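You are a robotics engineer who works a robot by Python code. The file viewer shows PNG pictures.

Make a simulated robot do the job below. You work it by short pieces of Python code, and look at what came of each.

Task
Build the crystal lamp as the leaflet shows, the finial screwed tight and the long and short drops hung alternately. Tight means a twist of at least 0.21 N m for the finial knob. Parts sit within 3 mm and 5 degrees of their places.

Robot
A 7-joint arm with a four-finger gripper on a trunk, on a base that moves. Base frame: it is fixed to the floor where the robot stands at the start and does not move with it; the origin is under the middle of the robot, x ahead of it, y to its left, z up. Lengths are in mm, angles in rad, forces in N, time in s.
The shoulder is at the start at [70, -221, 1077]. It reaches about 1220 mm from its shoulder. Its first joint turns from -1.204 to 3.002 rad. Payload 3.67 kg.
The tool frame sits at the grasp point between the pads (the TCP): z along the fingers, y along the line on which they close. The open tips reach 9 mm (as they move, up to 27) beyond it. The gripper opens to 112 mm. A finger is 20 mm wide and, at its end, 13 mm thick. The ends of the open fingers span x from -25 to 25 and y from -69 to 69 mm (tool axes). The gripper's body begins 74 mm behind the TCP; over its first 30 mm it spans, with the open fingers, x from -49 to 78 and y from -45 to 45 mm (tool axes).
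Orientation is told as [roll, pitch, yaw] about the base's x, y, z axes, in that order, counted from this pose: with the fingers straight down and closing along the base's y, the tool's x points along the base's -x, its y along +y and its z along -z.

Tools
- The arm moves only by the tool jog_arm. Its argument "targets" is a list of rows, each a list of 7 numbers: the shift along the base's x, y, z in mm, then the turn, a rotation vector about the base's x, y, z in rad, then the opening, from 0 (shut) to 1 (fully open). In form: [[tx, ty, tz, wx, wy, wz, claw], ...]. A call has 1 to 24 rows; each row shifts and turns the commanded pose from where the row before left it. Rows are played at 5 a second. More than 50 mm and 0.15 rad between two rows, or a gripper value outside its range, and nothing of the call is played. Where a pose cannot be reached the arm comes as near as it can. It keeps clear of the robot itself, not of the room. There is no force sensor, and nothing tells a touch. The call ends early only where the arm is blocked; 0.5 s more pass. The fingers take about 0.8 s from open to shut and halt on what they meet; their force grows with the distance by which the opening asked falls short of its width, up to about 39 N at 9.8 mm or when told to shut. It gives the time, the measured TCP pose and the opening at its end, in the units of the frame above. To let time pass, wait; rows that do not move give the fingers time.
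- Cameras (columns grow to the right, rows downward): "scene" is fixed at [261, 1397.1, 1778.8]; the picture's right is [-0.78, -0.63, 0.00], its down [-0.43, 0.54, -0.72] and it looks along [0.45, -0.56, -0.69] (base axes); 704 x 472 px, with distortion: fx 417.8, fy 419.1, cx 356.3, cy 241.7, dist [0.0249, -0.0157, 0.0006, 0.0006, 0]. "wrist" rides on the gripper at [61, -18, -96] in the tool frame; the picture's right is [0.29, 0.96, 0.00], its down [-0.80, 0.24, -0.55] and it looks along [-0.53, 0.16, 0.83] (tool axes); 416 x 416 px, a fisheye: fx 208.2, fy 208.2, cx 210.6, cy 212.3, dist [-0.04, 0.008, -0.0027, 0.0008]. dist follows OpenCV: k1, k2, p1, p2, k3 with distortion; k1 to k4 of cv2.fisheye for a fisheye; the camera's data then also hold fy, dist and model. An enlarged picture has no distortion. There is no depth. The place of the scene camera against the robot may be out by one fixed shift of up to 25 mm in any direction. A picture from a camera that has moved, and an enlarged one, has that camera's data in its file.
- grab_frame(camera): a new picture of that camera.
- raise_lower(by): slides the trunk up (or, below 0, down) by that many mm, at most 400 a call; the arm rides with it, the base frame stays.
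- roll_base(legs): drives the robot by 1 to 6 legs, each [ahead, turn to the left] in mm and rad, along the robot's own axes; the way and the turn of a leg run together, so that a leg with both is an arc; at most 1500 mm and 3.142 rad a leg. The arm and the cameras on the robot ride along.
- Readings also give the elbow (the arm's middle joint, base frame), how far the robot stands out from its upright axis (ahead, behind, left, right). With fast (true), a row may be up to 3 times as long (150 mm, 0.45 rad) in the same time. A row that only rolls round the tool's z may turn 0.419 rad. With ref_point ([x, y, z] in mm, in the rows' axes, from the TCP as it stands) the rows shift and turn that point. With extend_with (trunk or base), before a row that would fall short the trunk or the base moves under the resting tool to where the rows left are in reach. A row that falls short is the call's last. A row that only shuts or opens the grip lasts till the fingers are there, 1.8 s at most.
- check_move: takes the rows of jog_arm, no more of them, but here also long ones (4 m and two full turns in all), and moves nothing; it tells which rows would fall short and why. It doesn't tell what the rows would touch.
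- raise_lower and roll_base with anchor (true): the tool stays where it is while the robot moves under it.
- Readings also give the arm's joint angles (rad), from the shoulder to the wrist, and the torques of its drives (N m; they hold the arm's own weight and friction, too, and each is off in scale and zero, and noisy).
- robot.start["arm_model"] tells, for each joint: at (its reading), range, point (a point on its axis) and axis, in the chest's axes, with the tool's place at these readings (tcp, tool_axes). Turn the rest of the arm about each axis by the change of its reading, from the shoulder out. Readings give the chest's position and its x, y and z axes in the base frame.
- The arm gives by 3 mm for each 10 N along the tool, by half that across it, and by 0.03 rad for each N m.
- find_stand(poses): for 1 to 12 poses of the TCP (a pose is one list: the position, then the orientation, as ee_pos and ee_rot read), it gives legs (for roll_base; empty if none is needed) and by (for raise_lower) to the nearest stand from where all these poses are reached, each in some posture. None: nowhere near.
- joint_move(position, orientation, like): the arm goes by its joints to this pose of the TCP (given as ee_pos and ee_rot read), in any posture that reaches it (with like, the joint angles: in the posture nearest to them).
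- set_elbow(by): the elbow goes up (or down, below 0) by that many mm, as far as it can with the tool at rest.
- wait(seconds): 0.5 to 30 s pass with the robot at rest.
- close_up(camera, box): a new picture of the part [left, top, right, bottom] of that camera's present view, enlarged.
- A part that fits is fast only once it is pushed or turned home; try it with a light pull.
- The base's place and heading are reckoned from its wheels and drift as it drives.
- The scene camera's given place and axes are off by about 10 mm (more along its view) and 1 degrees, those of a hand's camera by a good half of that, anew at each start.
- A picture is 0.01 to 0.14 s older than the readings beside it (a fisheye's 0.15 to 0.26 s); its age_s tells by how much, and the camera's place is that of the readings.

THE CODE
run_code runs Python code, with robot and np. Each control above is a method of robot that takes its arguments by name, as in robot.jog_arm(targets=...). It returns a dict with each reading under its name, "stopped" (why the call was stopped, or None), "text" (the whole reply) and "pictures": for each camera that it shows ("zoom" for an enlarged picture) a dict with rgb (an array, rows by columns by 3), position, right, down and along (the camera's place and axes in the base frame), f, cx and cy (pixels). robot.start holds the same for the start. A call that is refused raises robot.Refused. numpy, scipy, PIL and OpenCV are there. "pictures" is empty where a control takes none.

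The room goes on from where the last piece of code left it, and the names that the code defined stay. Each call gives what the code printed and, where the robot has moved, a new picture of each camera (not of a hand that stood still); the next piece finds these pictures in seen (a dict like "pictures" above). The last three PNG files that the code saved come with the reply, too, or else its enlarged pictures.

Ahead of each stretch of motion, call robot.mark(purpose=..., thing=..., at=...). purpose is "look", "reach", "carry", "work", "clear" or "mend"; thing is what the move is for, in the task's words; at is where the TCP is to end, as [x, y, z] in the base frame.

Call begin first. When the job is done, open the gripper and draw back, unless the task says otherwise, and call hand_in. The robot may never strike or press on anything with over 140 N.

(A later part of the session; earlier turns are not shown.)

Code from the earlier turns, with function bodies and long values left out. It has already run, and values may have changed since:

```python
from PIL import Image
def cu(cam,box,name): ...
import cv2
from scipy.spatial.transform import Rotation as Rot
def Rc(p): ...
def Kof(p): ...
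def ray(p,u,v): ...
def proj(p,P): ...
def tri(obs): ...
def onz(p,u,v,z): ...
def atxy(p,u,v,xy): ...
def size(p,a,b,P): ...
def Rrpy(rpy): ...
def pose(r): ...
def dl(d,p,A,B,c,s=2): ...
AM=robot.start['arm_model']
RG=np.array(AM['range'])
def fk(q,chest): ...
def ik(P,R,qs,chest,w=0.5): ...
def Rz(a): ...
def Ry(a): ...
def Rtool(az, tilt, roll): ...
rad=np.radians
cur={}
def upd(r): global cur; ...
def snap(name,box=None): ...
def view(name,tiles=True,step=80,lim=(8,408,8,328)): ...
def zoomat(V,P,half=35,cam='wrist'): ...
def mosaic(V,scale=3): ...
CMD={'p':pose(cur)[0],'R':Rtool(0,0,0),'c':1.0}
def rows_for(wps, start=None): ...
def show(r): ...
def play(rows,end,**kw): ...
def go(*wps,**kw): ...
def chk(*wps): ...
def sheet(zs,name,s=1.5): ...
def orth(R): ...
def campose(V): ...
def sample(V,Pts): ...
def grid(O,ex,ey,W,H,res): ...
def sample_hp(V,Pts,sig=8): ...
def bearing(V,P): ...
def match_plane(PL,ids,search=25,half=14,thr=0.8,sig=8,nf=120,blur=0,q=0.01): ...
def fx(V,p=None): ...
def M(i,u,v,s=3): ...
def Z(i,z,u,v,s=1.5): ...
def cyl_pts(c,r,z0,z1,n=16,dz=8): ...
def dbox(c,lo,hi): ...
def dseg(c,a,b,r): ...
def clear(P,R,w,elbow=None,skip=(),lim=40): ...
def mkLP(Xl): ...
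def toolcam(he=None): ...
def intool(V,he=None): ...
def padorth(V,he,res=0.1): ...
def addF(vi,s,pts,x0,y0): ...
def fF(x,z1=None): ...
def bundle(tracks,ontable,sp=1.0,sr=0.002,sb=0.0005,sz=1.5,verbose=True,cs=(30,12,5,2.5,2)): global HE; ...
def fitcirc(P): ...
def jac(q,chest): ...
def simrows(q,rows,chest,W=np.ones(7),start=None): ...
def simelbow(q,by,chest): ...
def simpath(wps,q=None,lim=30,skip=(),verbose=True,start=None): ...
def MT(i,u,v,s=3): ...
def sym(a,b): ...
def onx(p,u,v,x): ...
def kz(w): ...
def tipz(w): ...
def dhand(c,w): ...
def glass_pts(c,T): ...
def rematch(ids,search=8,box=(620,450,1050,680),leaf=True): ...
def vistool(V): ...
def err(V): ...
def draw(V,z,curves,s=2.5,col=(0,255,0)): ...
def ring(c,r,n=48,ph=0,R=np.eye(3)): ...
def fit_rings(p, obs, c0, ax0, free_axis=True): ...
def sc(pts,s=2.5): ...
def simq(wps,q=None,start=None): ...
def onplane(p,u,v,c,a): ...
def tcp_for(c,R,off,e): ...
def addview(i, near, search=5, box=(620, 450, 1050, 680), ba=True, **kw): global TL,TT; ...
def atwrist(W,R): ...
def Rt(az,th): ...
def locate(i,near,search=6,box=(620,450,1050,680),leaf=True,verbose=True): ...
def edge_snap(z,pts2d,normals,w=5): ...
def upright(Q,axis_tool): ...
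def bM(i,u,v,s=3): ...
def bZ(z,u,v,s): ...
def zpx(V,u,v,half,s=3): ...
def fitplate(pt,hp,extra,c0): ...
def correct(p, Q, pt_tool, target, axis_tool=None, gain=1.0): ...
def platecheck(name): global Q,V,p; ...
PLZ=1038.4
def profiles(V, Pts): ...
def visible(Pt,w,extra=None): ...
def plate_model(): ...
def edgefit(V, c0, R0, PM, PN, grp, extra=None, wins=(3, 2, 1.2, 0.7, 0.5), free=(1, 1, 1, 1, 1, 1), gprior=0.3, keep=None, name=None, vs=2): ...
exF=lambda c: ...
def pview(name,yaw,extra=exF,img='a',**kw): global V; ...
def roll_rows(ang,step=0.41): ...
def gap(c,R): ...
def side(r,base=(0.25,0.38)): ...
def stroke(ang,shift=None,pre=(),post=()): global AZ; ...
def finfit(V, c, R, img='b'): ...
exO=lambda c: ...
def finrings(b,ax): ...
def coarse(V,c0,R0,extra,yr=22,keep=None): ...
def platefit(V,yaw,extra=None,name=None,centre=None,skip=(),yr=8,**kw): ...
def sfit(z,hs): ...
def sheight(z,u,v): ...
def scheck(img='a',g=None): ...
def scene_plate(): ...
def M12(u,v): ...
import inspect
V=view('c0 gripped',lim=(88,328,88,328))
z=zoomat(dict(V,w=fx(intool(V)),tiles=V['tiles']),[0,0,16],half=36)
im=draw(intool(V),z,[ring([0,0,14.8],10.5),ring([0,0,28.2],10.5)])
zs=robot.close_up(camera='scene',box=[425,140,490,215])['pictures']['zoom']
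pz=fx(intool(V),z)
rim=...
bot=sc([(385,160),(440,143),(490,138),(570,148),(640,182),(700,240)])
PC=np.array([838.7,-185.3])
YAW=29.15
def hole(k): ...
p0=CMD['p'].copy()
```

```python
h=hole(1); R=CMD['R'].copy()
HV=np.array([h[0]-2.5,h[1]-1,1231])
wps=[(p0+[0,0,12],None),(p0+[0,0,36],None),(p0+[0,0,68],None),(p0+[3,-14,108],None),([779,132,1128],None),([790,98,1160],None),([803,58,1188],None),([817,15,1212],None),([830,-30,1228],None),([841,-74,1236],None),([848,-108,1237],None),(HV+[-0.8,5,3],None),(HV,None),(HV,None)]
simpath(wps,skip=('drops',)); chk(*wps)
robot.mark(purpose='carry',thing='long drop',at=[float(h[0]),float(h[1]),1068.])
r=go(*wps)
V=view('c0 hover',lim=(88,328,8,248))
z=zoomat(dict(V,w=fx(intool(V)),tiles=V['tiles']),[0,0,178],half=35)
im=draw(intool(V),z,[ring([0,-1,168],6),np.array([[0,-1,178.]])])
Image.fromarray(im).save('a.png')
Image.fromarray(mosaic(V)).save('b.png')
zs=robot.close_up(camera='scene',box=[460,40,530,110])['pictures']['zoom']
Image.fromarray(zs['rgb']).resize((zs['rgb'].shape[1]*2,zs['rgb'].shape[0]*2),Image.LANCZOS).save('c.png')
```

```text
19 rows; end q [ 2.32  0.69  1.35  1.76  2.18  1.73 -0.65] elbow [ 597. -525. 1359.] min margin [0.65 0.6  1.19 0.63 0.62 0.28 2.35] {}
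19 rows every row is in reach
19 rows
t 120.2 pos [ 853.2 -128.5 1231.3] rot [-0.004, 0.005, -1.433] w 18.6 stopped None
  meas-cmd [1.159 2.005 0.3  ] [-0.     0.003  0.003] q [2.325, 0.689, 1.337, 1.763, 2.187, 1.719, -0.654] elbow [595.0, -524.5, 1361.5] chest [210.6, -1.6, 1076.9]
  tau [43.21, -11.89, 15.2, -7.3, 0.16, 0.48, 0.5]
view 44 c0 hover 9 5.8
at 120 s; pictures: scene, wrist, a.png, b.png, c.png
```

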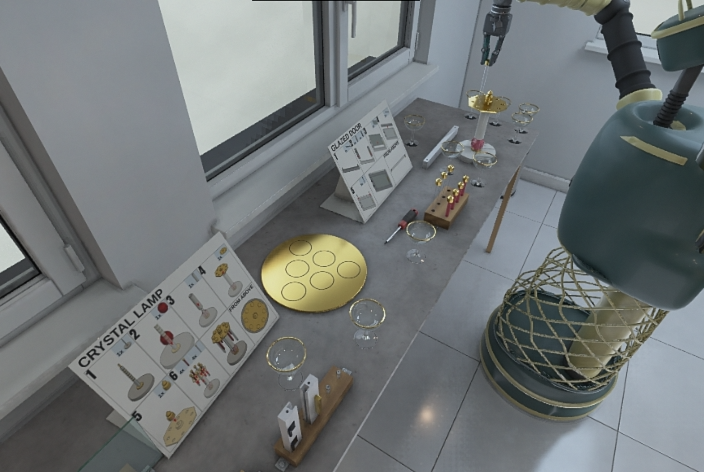

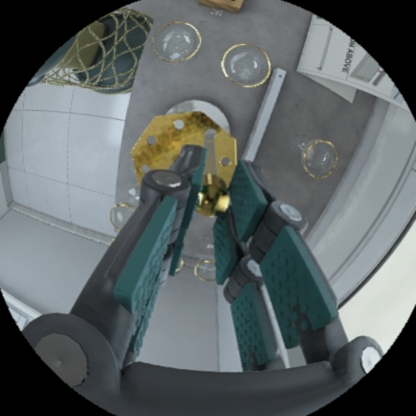

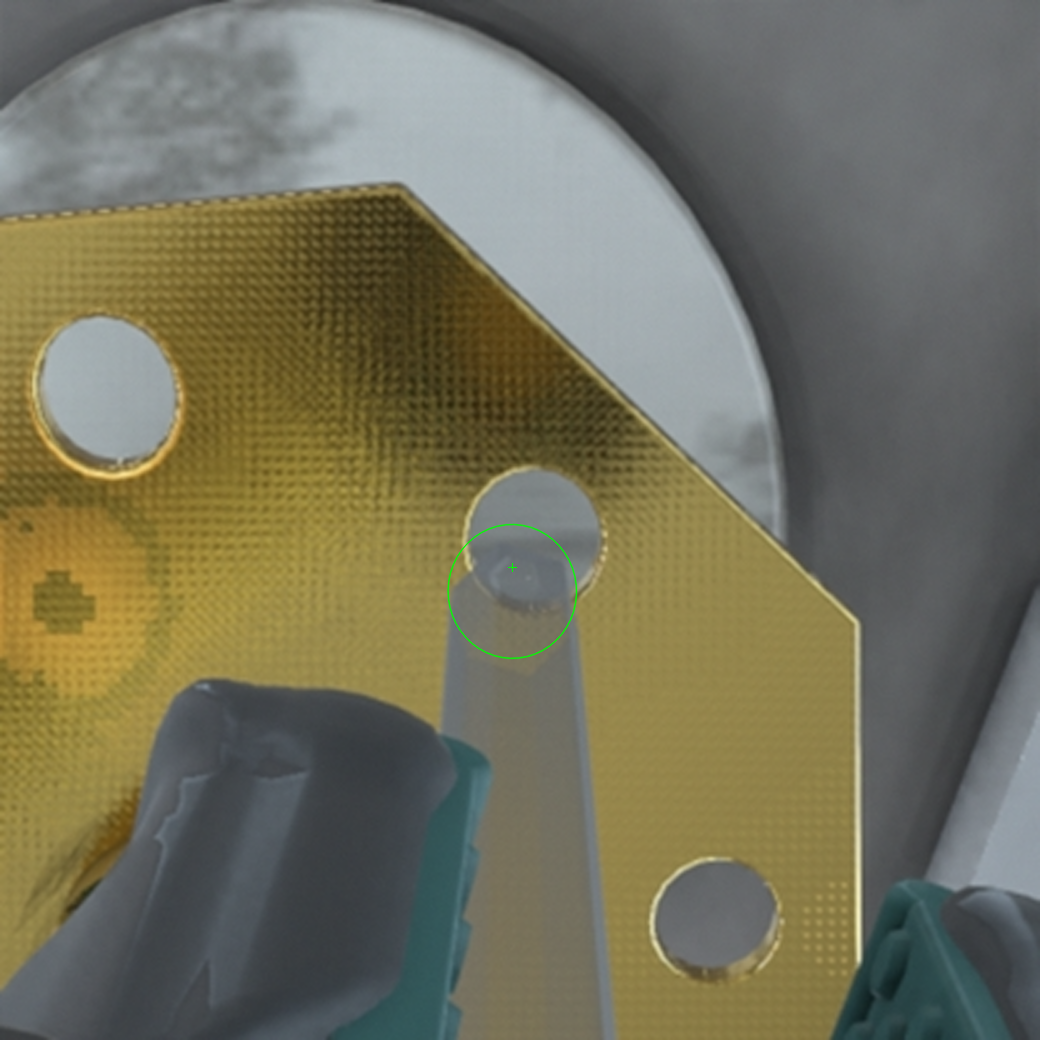

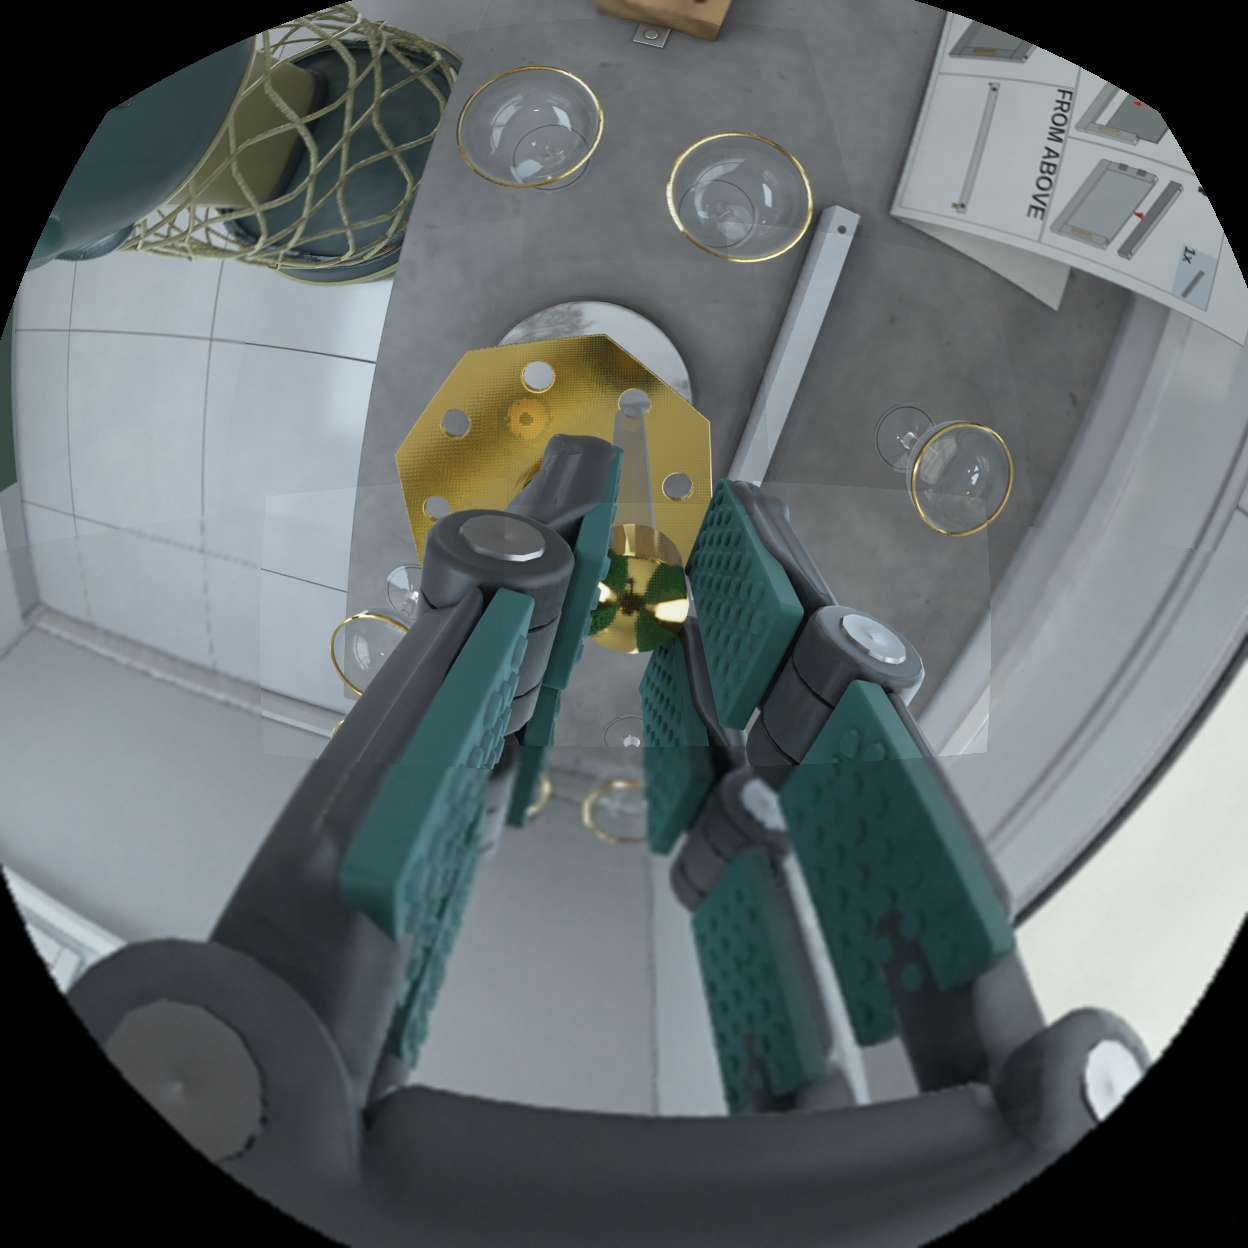

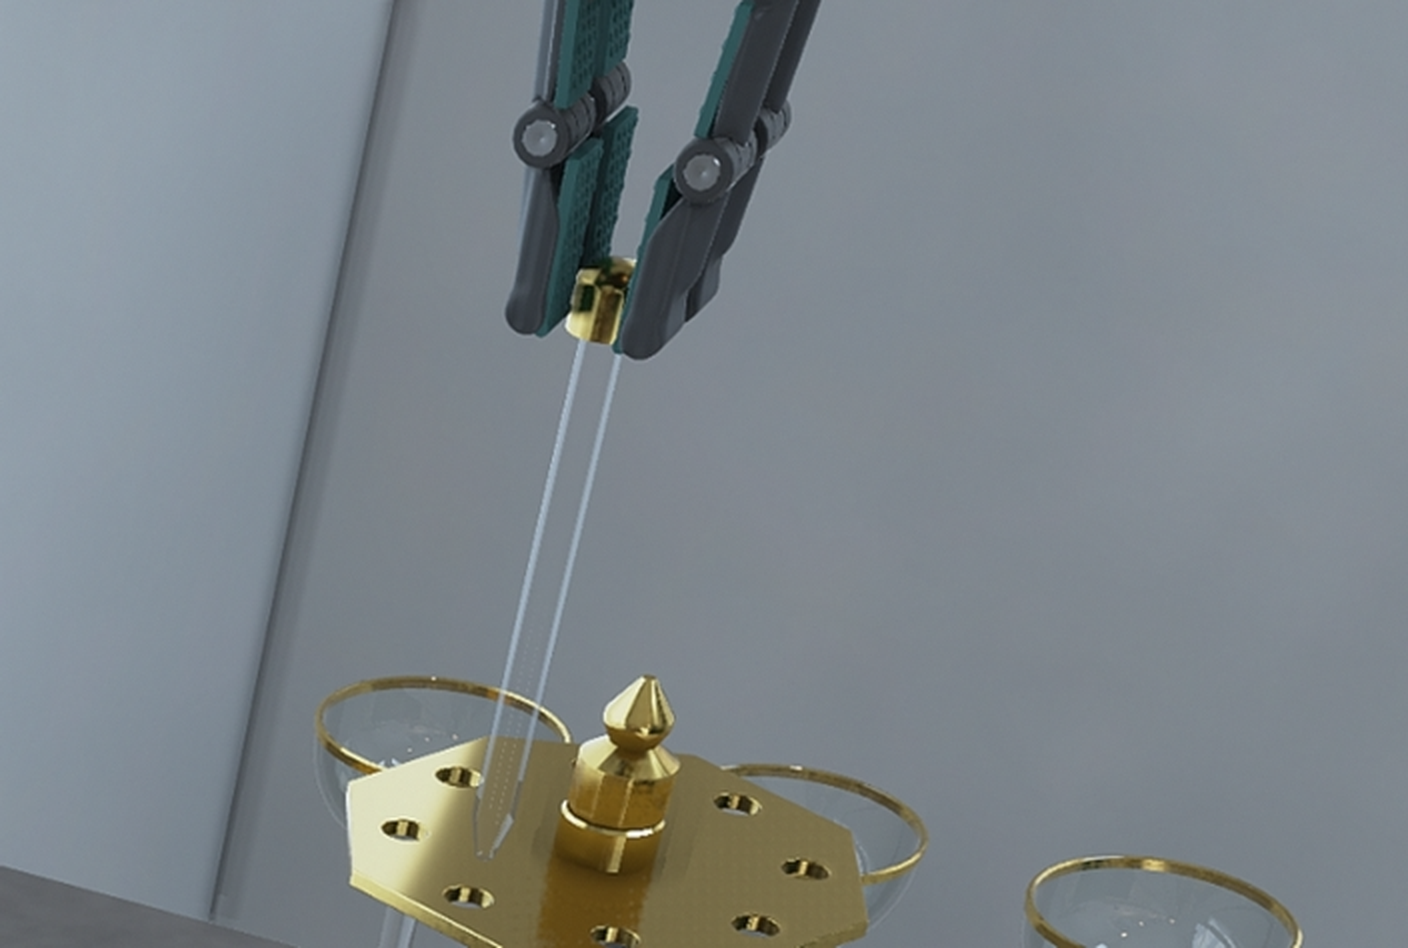

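```python
def exD(c):  # the held drop hides things
    return np.where(c[:,2]<30,np.hypot(c[:,0],c[:,1]+1)-10.5,np.hypot(c[:,0],c[:,1]+1)-6.5)+np.maximum(c[:,2]-180,0)+np.maximum(6-c[:,2],0)
locate(44,[17,21,14,40])
e,er=err(V)
c,Rp=platefit(V,rad(YAW),extra=exD,name='b')
def hk(c,Rp,k): return c+Rp@(58*np.array([np.cos(k*np.pi/4),np.sin(k*np.pi/4),0]))
print('hole in tool',hk(c,Rp,1),'normal in tool',Rp[:,2])
z2=zoomat(dict(V,w=fx(intool(V)),tiles=V['tiles']),[0,0,160],half=16)
def enh(im,lo=1,hi=99):
    f=im.astype('f4'); a,b=np.percentile(f,[lo,hi],axis=(0,1)); return np.clip((f-a)/(b-a)*255,0,255).astype('u1')
Image.fromarray(cv2.resize(enh(z2['rgb']),None,fx=2.5,fy=2.5,interpolation=cv2.INTER_CUBIC)).save('a.png')
zs2=robot.close_up(camera='scene',box=[472,88,500,112])['pictures']['zoom']
Image.fromarray(zs2['rgb']).resize((zs2['rgb'].shape[1]*2,zs2['rgb'].shape[0]*2),Image.LANCZOS).save('c.png')
```

```text
locate 44 n 208 inl 114 d [ 0.67 -1.   -0.65] [ 0.5 -0.1 -1.8] sd [0.38 0.34 0.19] [0.6 0.7 0.3]
vis-cmd [ 2.364 -0.061  0.223] [-0.479  2.54   1.935]
edgefit n 155 inl 73 mad 0.222 off [ 0.201 -0.037]
edgefit n 141 inl 77 mad 0.161 off [ 0.024 -0.004]
plate world [ 838.969 -185.323 1038.356] yaw 28.96 normal [-12.205   2.893 999.921]
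hole in tool [ -0.044   1.45  192.831] normal in tool [ 0.009 -0.015 -1.   ]
at 120 s; pictures: b.png, a.png, c.png
```

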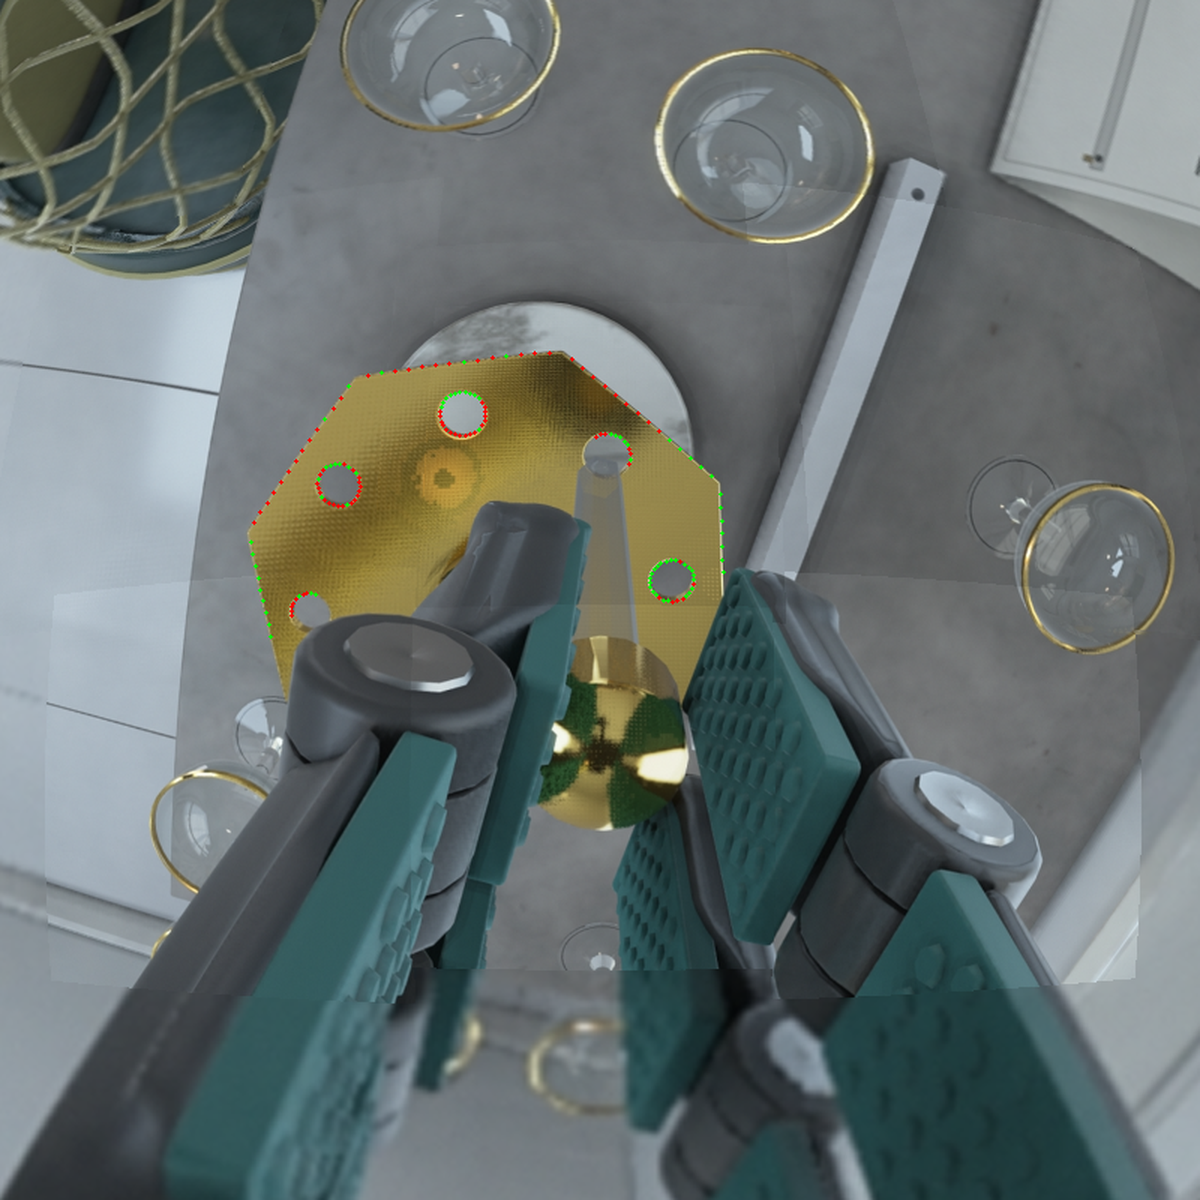

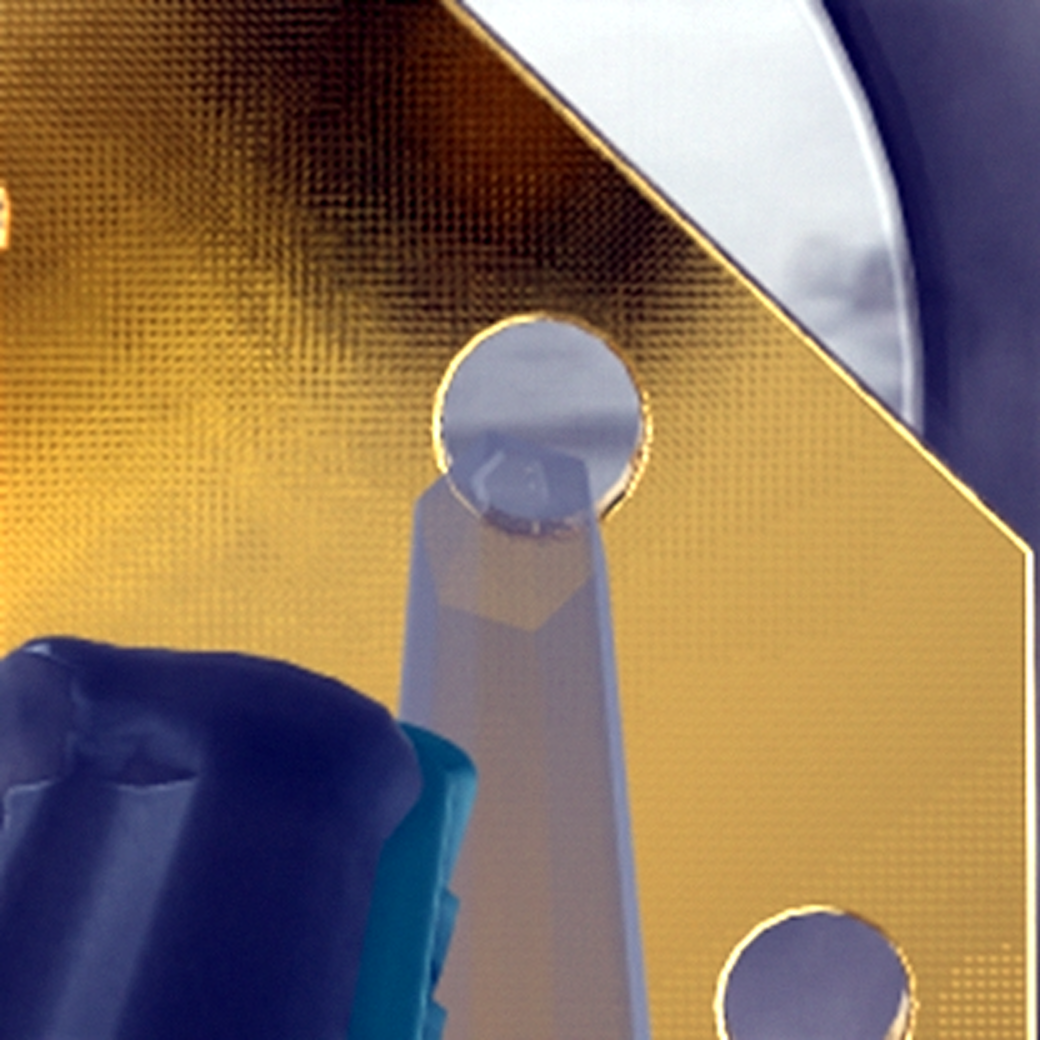

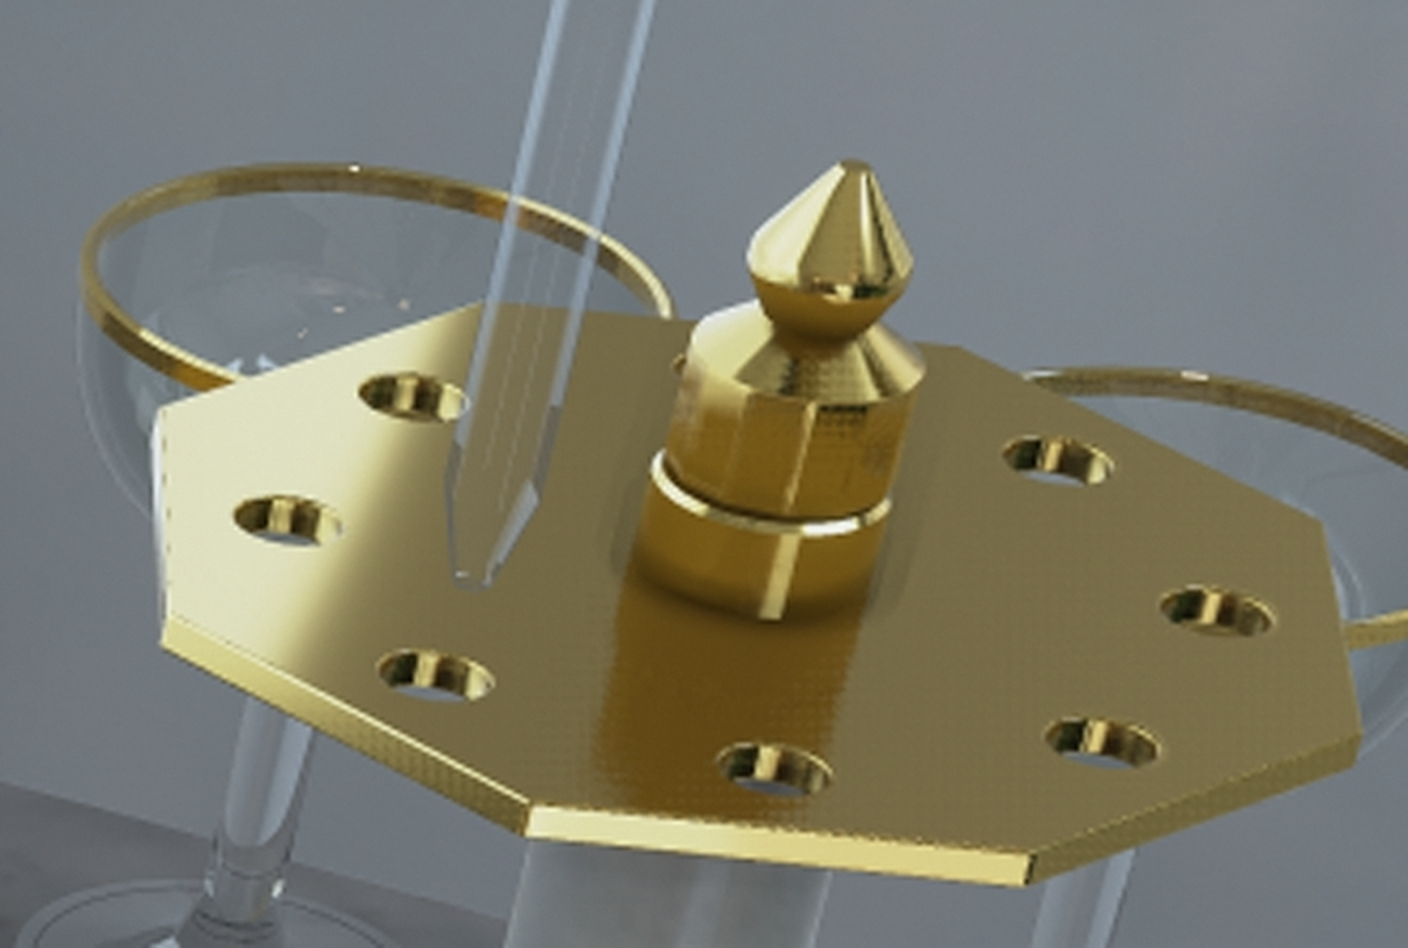

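```python
def scene_shift(zs,uv,P,s=2):
    # scene zoom picture, shifted so that pixel uv looks at the known point P
    q=dict(zs); o,d=ray(q,(uv[0]+.5)/s-.5,(uv[1]+.5)/s-.5); w=np.array(P)-o; q['position']=o+(w-d*(w@d)); return q
def tipfit(V,zw,uvw_tip,uvw_hole,zs,uvs_tip,uvs_hole,k):
    p,Q=vistool(V); pw=fx(V,zw)
    H=onz(pw,*sc([uvw_hole])[0],PLZ); print('hole seen',H,'model',hole(k))
    q=scene_shift(zs,uvs_hole,H)
    T=tri([(pw,*sc([uvw_tip])[0]),(q,*sc([uvs_tip],2)[0])]); print('tip',T)
    T=T[0] if isinstance(T,tuple) else T
    print('tip-hole',T-H,'tip in tool',(T-p)@Q); return H,T,q
H,T,q=tipfit(V,z2,(508,480),(542,425),zs2,(474,580),(437,675),1)
p,Q=vistool(V); pw=fx(intool(V),z2)
hexv=sc([(490,430),(585,460),(595,575),(533,632),(438,603),(418,505)])
for zz in (160,165,170):
    Pp=np.array([onplane(pw,u,v,np.array([0,0,zz]),np.array([0,0,1.])) for u,v in hexv]); print(zz,Pp.mean(0),np.linalg.norm(Pp-Pp.mean(0),axis=1))
pz=fx(intool(V),zoomat(dict(V,w=fx(intool(V)),tiles=V['tiles']),[0,0,16],half=36)); zc=V['tiles'][-1]
Image.fromarray(draw(intool(V),zc,[ring([0.2,-1,15.2],10.25),ring([0.2,-1,28.6],10.25)])).save('a.png')
q0=scene_shift(zs,(468,896),H)
print(proj(q0,[p+Q@np.array([0.2,-1,28.6]),T])*2+.5)
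```

```text
hole seen [ 854.844 -129.337 1038.4  ] model [ 854.541 -129.505]
tip (array([ 853.249, -131.027, 1050.711]), [0.09, 0.09])
tip-hole [-1.595 -1.69  12.311] tip in tool [ -1.176  -0.529 180.512]
160 [  0.182  -0.897 160.   ] [6.081 6.186 5.627 5.847 5.887 5.737]
165 [ -0.943  -0.563 165.   ] [6.207 6.314 5.744 5.968 6.009 5.856]
170 [ -2.068  -0.228 170.   ] [6.333 6.442 5.86  6.089 6.131 5.975]
[[596.466 320.247]
 [484.269 855.075]]
at 120 s; pictures: a.png
```

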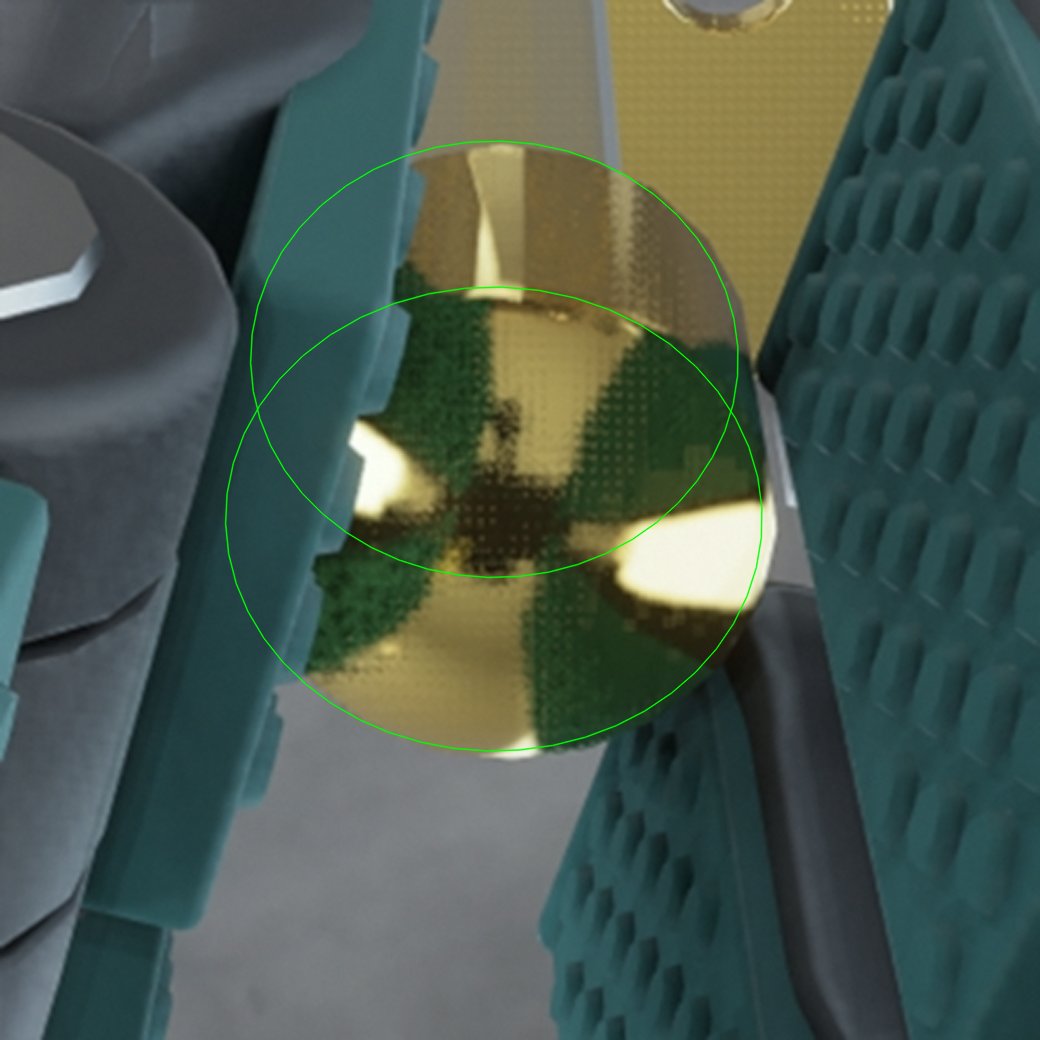

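```python
TIP=(T-p)@Q; CB=np.array([0,-0.55,28.6]); ax=(TIP-CB)/np.linalg.norm(TIP-CB)
print('axis world',Q@ax)
G,Rn=correct(p,Q,TIP,[H[0],H[1],T[2]],ax); print(G-CMD['p'],Rot.from_matrix(Rn@CMD['R'].T).as_rotvec())
wps=[(G+[0,0,-4],Rn),(G+[0,0,-10],None),(G+[0,0,-19],None),(G+[0,0,-32],None),(G+[0,0,-52],None),(G+[0,0,-76],None),(G+[0,0,-98],None),(G+[0,0,-114],None),(G+[0,0,-120],None),(None,None)]
simpath(wps,skip=('drops',))
r=go(*wps); print(side(r))
V=view('c0 mid',lim=(88,328,8,248))
z2=zoomat(dict(V,w=fx(intool(V)),tiles=V['tiles']),[0,0,70],half=25)
Image.fromarray(cv2.resize(enh(z2['rgb']),None,fx=2.5,fy=2.5,interpolation=cv2.INTER_CUBIC)).save('a.png')
c,Rp=platefit(V,rad(YAW),extra=exD,name='b')
print('hole in tool',hk(c,Rp,1),'normal in tool',Rp[:,2])
zs2=robot.close_up(camera='scene',box=[460,80,520,135])['pictures']['zoom']
Image.fromarray(zs2['rgb']).resize((zs2['rgb'].shape[1]*2,zs2['rgb'].shape[0]*2),Image.LANCZOS).save('c.png')
```

```text
axis world [-0.003 -0.003 -1.   ]
[1.018 1.086 0.003] [ 0.003 -0.003 -0.   ]
Traceback (most recent call last):
  File "code108", line 5, in <module>
    simpath(wps,skip=('drops',))
    ~~~~~~~^^^^^^^^^^^^^^^^^^^^^
  File "code26", line 20, in simpath
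    rows,end=rows_for(wps,start); out=simrows(q,rows,ch); best={}
                                      ~~~~~~~^^^^^^^^^^^
  File "code25", line 10, in simrows
    q=np.array(q,float);p,R,_=fk(q,chest);out=[]
                              ~~^^^^^^^^^
  File "code9", line 8, in fk
    Ri=Rot.from_rotvec(AX[i]*(q[i]-q0[i])).as_matrix(); ti=PT[i]-Ri@PT[i]
                                   ~~^^^
KeyError: 0
at 120 s; pictures: none, as the robot has not moved
```

```python
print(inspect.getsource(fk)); print(robot.start['arm_model'])
import types
mine={'H','T','q','c','Rp','TIP','CB','ax','G','Rn','p0','h','HV','PC','YAW','z2','rim','bot','Pp','hexv','pz','zc','pw','R','e','er','q0','Q','p','hole','hk','enh','z','zs','im','r','k','a','az','n','f','zz'}
import dis
def globs(co):
    s={i.argval for i in dis.get_instructions(co) if i.opname=='LOAD_GLOBAL'}
    for k_ in co.co_consts:
        if isinstance(k_,types.CodeType): s|=globs(k_)
    return s
for n_,f_ in list(globals().items()):
    if isinstance(f_,types.FunctionType) and f_.__code__.co_filename.startswith('code'):
        s_=globs(f_.__code__)&mine
        if s_: print(n_,s_)
```

```text
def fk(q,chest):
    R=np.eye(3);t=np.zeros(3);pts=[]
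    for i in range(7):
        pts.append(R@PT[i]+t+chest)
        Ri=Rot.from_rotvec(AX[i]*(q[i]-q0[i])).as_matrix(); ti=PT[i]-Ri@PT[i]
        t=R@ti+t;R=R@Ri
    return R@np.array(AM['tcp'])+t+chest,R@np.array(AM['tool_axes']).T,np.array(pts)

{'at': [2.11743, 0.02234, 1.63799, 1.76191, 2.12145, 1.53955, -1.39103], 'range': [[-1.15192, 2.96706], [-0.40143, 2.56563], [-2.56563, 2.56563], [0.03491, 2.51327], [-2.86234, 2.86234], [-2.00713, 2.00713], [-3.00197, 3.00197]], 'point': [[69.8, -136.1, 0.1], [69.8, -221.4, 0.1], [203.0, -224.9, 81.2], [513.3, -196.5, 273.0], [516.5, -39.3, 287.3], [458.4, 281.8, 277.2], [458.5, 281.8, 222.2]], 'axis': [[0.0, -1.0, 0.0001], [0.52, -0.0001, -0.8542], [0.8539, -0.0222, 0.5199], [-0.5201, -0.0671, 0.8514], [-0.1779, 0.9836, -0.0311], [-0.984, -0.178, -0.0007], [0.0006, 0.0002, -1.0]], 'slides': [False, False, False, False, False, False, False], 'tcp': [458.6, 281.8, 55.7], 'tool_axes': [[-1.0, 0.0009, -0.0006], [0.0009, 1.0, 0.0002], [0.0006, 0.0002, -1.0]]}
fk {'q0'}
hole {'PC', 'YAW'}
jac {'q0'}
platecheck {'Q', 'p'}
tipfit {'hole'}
at 120 s; pictures: none, as the robot has not moved
```

```python
q0=np.array(AM['at']); print(fk(np.array(cur['joint angles']),np.array(cur['chest position']))[0],cur['ee_pos'])
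simpath(wps,skip=('drops',))
r=go(*wps); print(side(r))
V=view('c0 mid',lim=(88,328,8,248))
z2=zoomat(dict(V,w=fx(intool(V)),tiles=V['tiles']),[0,0,70],half=25)
Image.fromarray(cv2.resize(enh(z2['rgb']),None,fx=2.5,fy=2.5,interpolation=cv2.INTER_CUBIC)).save('a.png')
zs2=robot.close_up(camera='scene',box=[460,80,520,135])['pictures']['zoom']
Image.fromarray(zs2['rgb']).resize((zs2['rgb'].shape[1]*2,zs2['rgb'].shape[0]*2),Image.LANCZOS).save('c.png')
c,Rp=platefit(V,rad(YAW),extra=exD,name='b')
print('hole in tool',hk(c,Rp,1),'normal in tool',Rp[:,2])
```

```text
[ 854.36  -130.802 1232.096] [853.2, -128.5, 1231.3]
10 rows; end q [ 2.23  0.74  1.27  1.91  2.07  1.56 -0.6 ] elbow [ 611. -546. 1318.] min margin [0.65 1.09 1.23 0.6  0.68 0.3  2.35] {('finial', 'finger'): (19.1, [853.0, -129.0, 1111.0])}
10 rows
t 122.3 pos [ 856.8 -128.5 1110.2] rot [0.003, 0.004, -1.435] w 18.0 stopped None
  meas-cmd [ 3.741  0.92  -0.803] [-0.004 -0.001  0.001] q [2.22, 0.733, 1.278, 1.913, 2.066, 1.56, -0.599] elbow [612.0, -543.3, 1313.5] chest [210.5, -2.0, 1077.1]
  tau [43.7, -11.82, 16.41, -5.49, 0.36, 0.02, 0.37]
[0.256 1.525]
view 45 c0 mid 9 10.5
edgefit n 107 inl 61 mad 0.148 off [ 0.253 -0.087]
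edgefit n 93 inl 67 mad 0.061 off [ 0.221 -0.061]
plate world [ 838.509 -186.325 1037.404] yaw 29.0 normal [ -5.95    5.128 999.969]
hole in tool [-2.789 -2.872 74.449] normal in tool [ 0.012 -0.001 -1.   ]
at 122 s; pictures: scene, wrist, a.png, c.png, b.png
```

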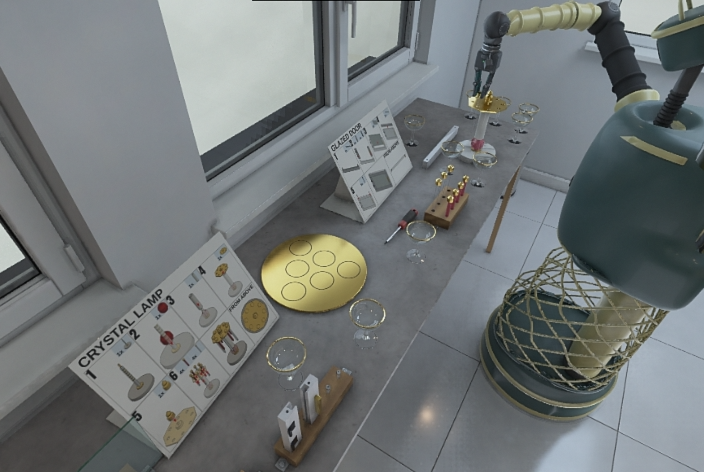

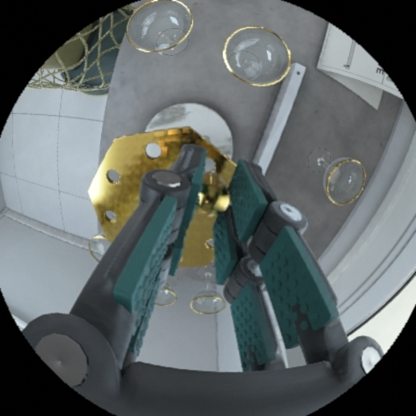

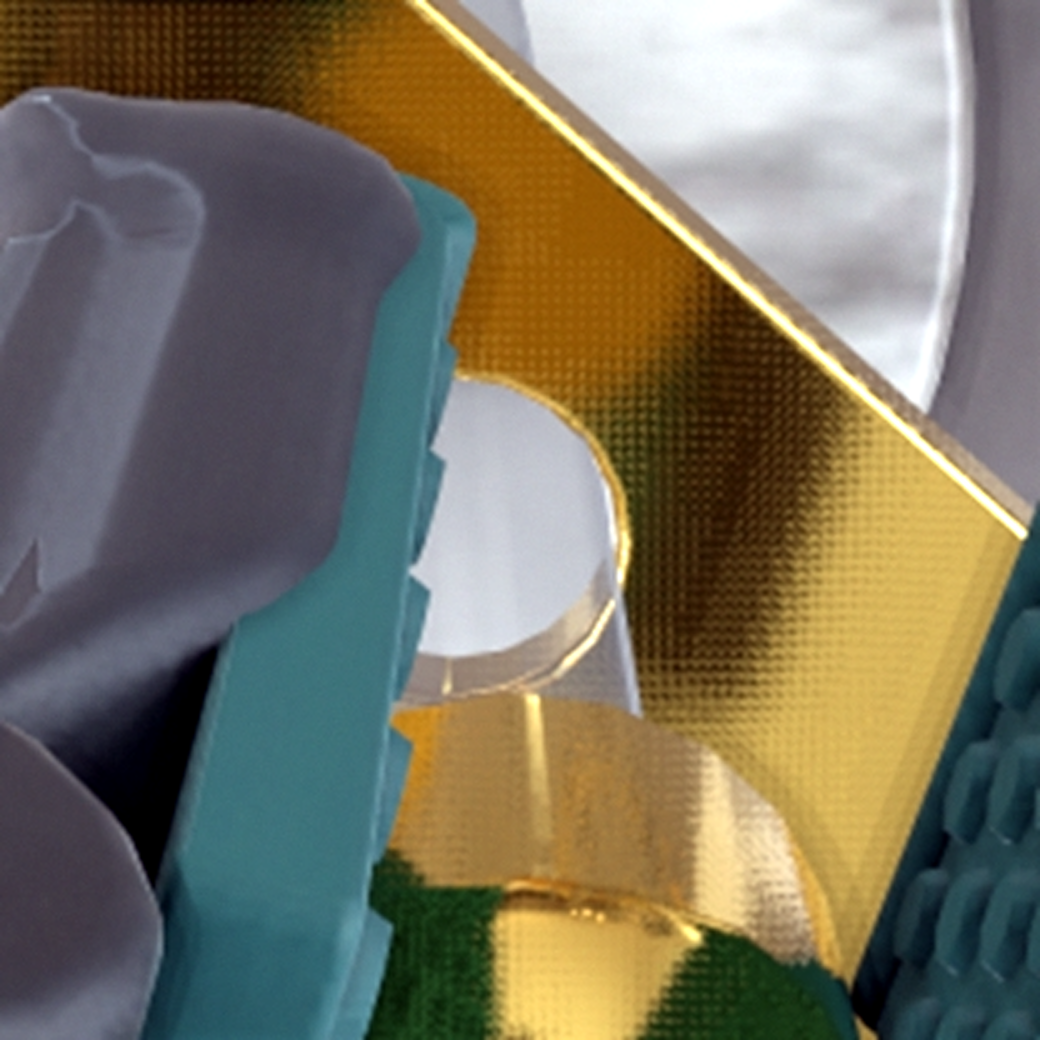

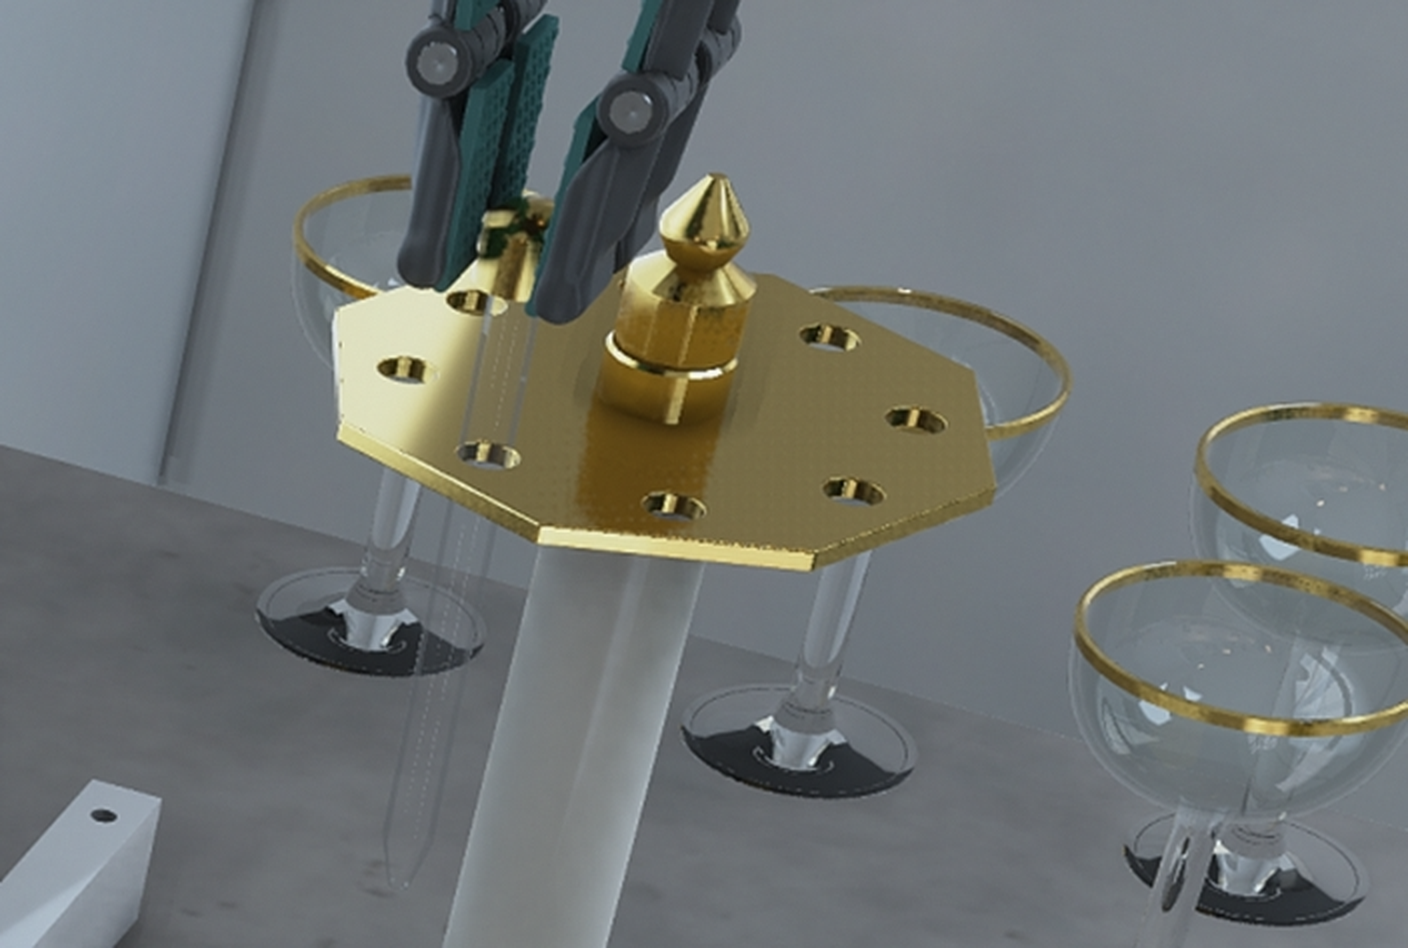

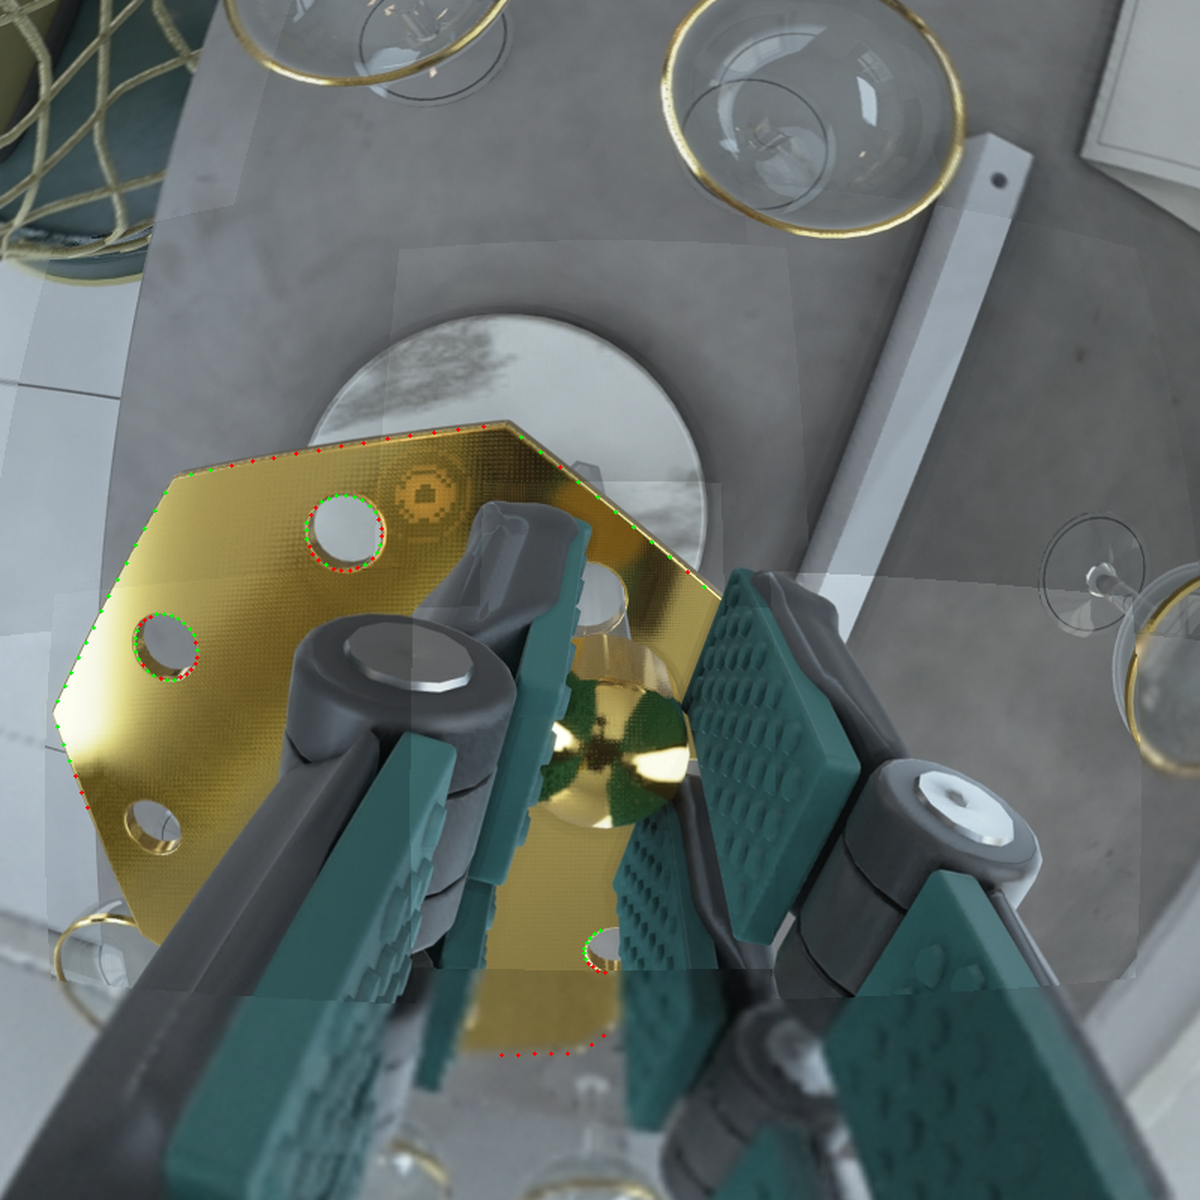

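```python
locate(45,[44,17,21,14,40])
e,er=err(V); p,Q=vistool(V)
pw=fx(intool(V),z2)
pts=sc([(462,375),(520,383),(570,413),(608,463),(628,540),(610,615),(570,665),(520,692),(450,700)])
print(fit_rings(pw,[(0,6.95,pts)],[0,0,72],[0,0,1.],free_axis=False))
pw=fx(V,z2); Pp=np.array([onz(pw,u,v,PLZ) for u,v in pts]); print(fitcirc(Pp[:,:2]))
print('cap bottom world',p+Q@CB,'hole by platefit',p+Q@hk(c,Rp,1), 'axis',Q@ax)
```

```text
locate 45 n 201 inl 118 d [0.06 1.35 1.2 ] [-1.8  0.6  0.5] sd [0.2  0.24 0.13] [0.6 0.5 0.2]
vis-cmd [3.742 2.42  1.216] [-4.367 -0.898  2.161]
(array([-1.038, -2.619, 70.133]), array([-0.,  0.,  1.]), np.float64(0.05729562855284444))
(array([ 855.056, -129.389]), np.float64(7.108730771138055), array([-0.044,  0.086,  0.039, -0.076, -0.061,  0.004,  0.075,  0.036, -0.062]))
cap bottom world [ 856.321 -126.966 1083.618] hole by platefit [ 854.503 -129.872 1037.754] axis [ 0.003 -0.004 -1.   ]
at 122 s; pictures: none, as the robot has not moved
```

```python
G=CMD['p']+[-1.7,-2.0,0]
wps=[(G+[0.4,0.5,-8],None),(G+[0,0,-22],None),(G+[0,0,-34],None),(G+[0,0,-40.5],None),(G+[0,0,-43],None),(None,None)]
r=go(*wps); print(side(r))
V=view('c0 low',lim=(88,328,88,328))
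zs2=robot.close_up(camera='scene',box=[470,88,502,116])['pictures']['zoom']
Image.fromarray(zs2['rgb']).resize((zs2['rgb'].shape[1]*2,zs2['rgb'].shape[0]*2),Image.LANCZOS).save('c.png')
c,Rp=platefit(V,rad(YAW),extra=exD,name='b')
print('hole in tool',hk(c,Rp,1),'normal in tool',Rp[:,2])
```

```text
6 rows
t 123.5 pos [ 853.6 -131.3 1070. ] rot [0.008, 0.009, -1.435] w 18.0 stopped None
  meas-cmd [2.241 0.12  1.997] [ 0.002 -0.005  0.001] q [2.189, 0.75, 1.248, 1.962, 2.019, 1.504, -0.581] elbow [613.6, -550.3, 1302.2] chest [210.4, -1.8, 1077.2]
  tau [41.5, -11.59, 14.62, -3.33, 0.61, 0.4, 0.47]
[-1.373  0.563]
view 46 c0 low 9 6.2
edgefit n 87 inl 61 mad 0.064 off [ 0.29  -0.227]
edgefit n 80 inl 65 mad 0.047 off [ 0.287 -0.231]
plate world [ 838.32  -186.873 1040.112] yaw 28.89 normal [   0.151    0.661 1000.   ]
hole in tool [-0.737  0.486 31.03 ] normal in tool [ 0.009  0.008 -1.   ]
at 124 s; pictures: scene, wrist, c.png, b.png
```

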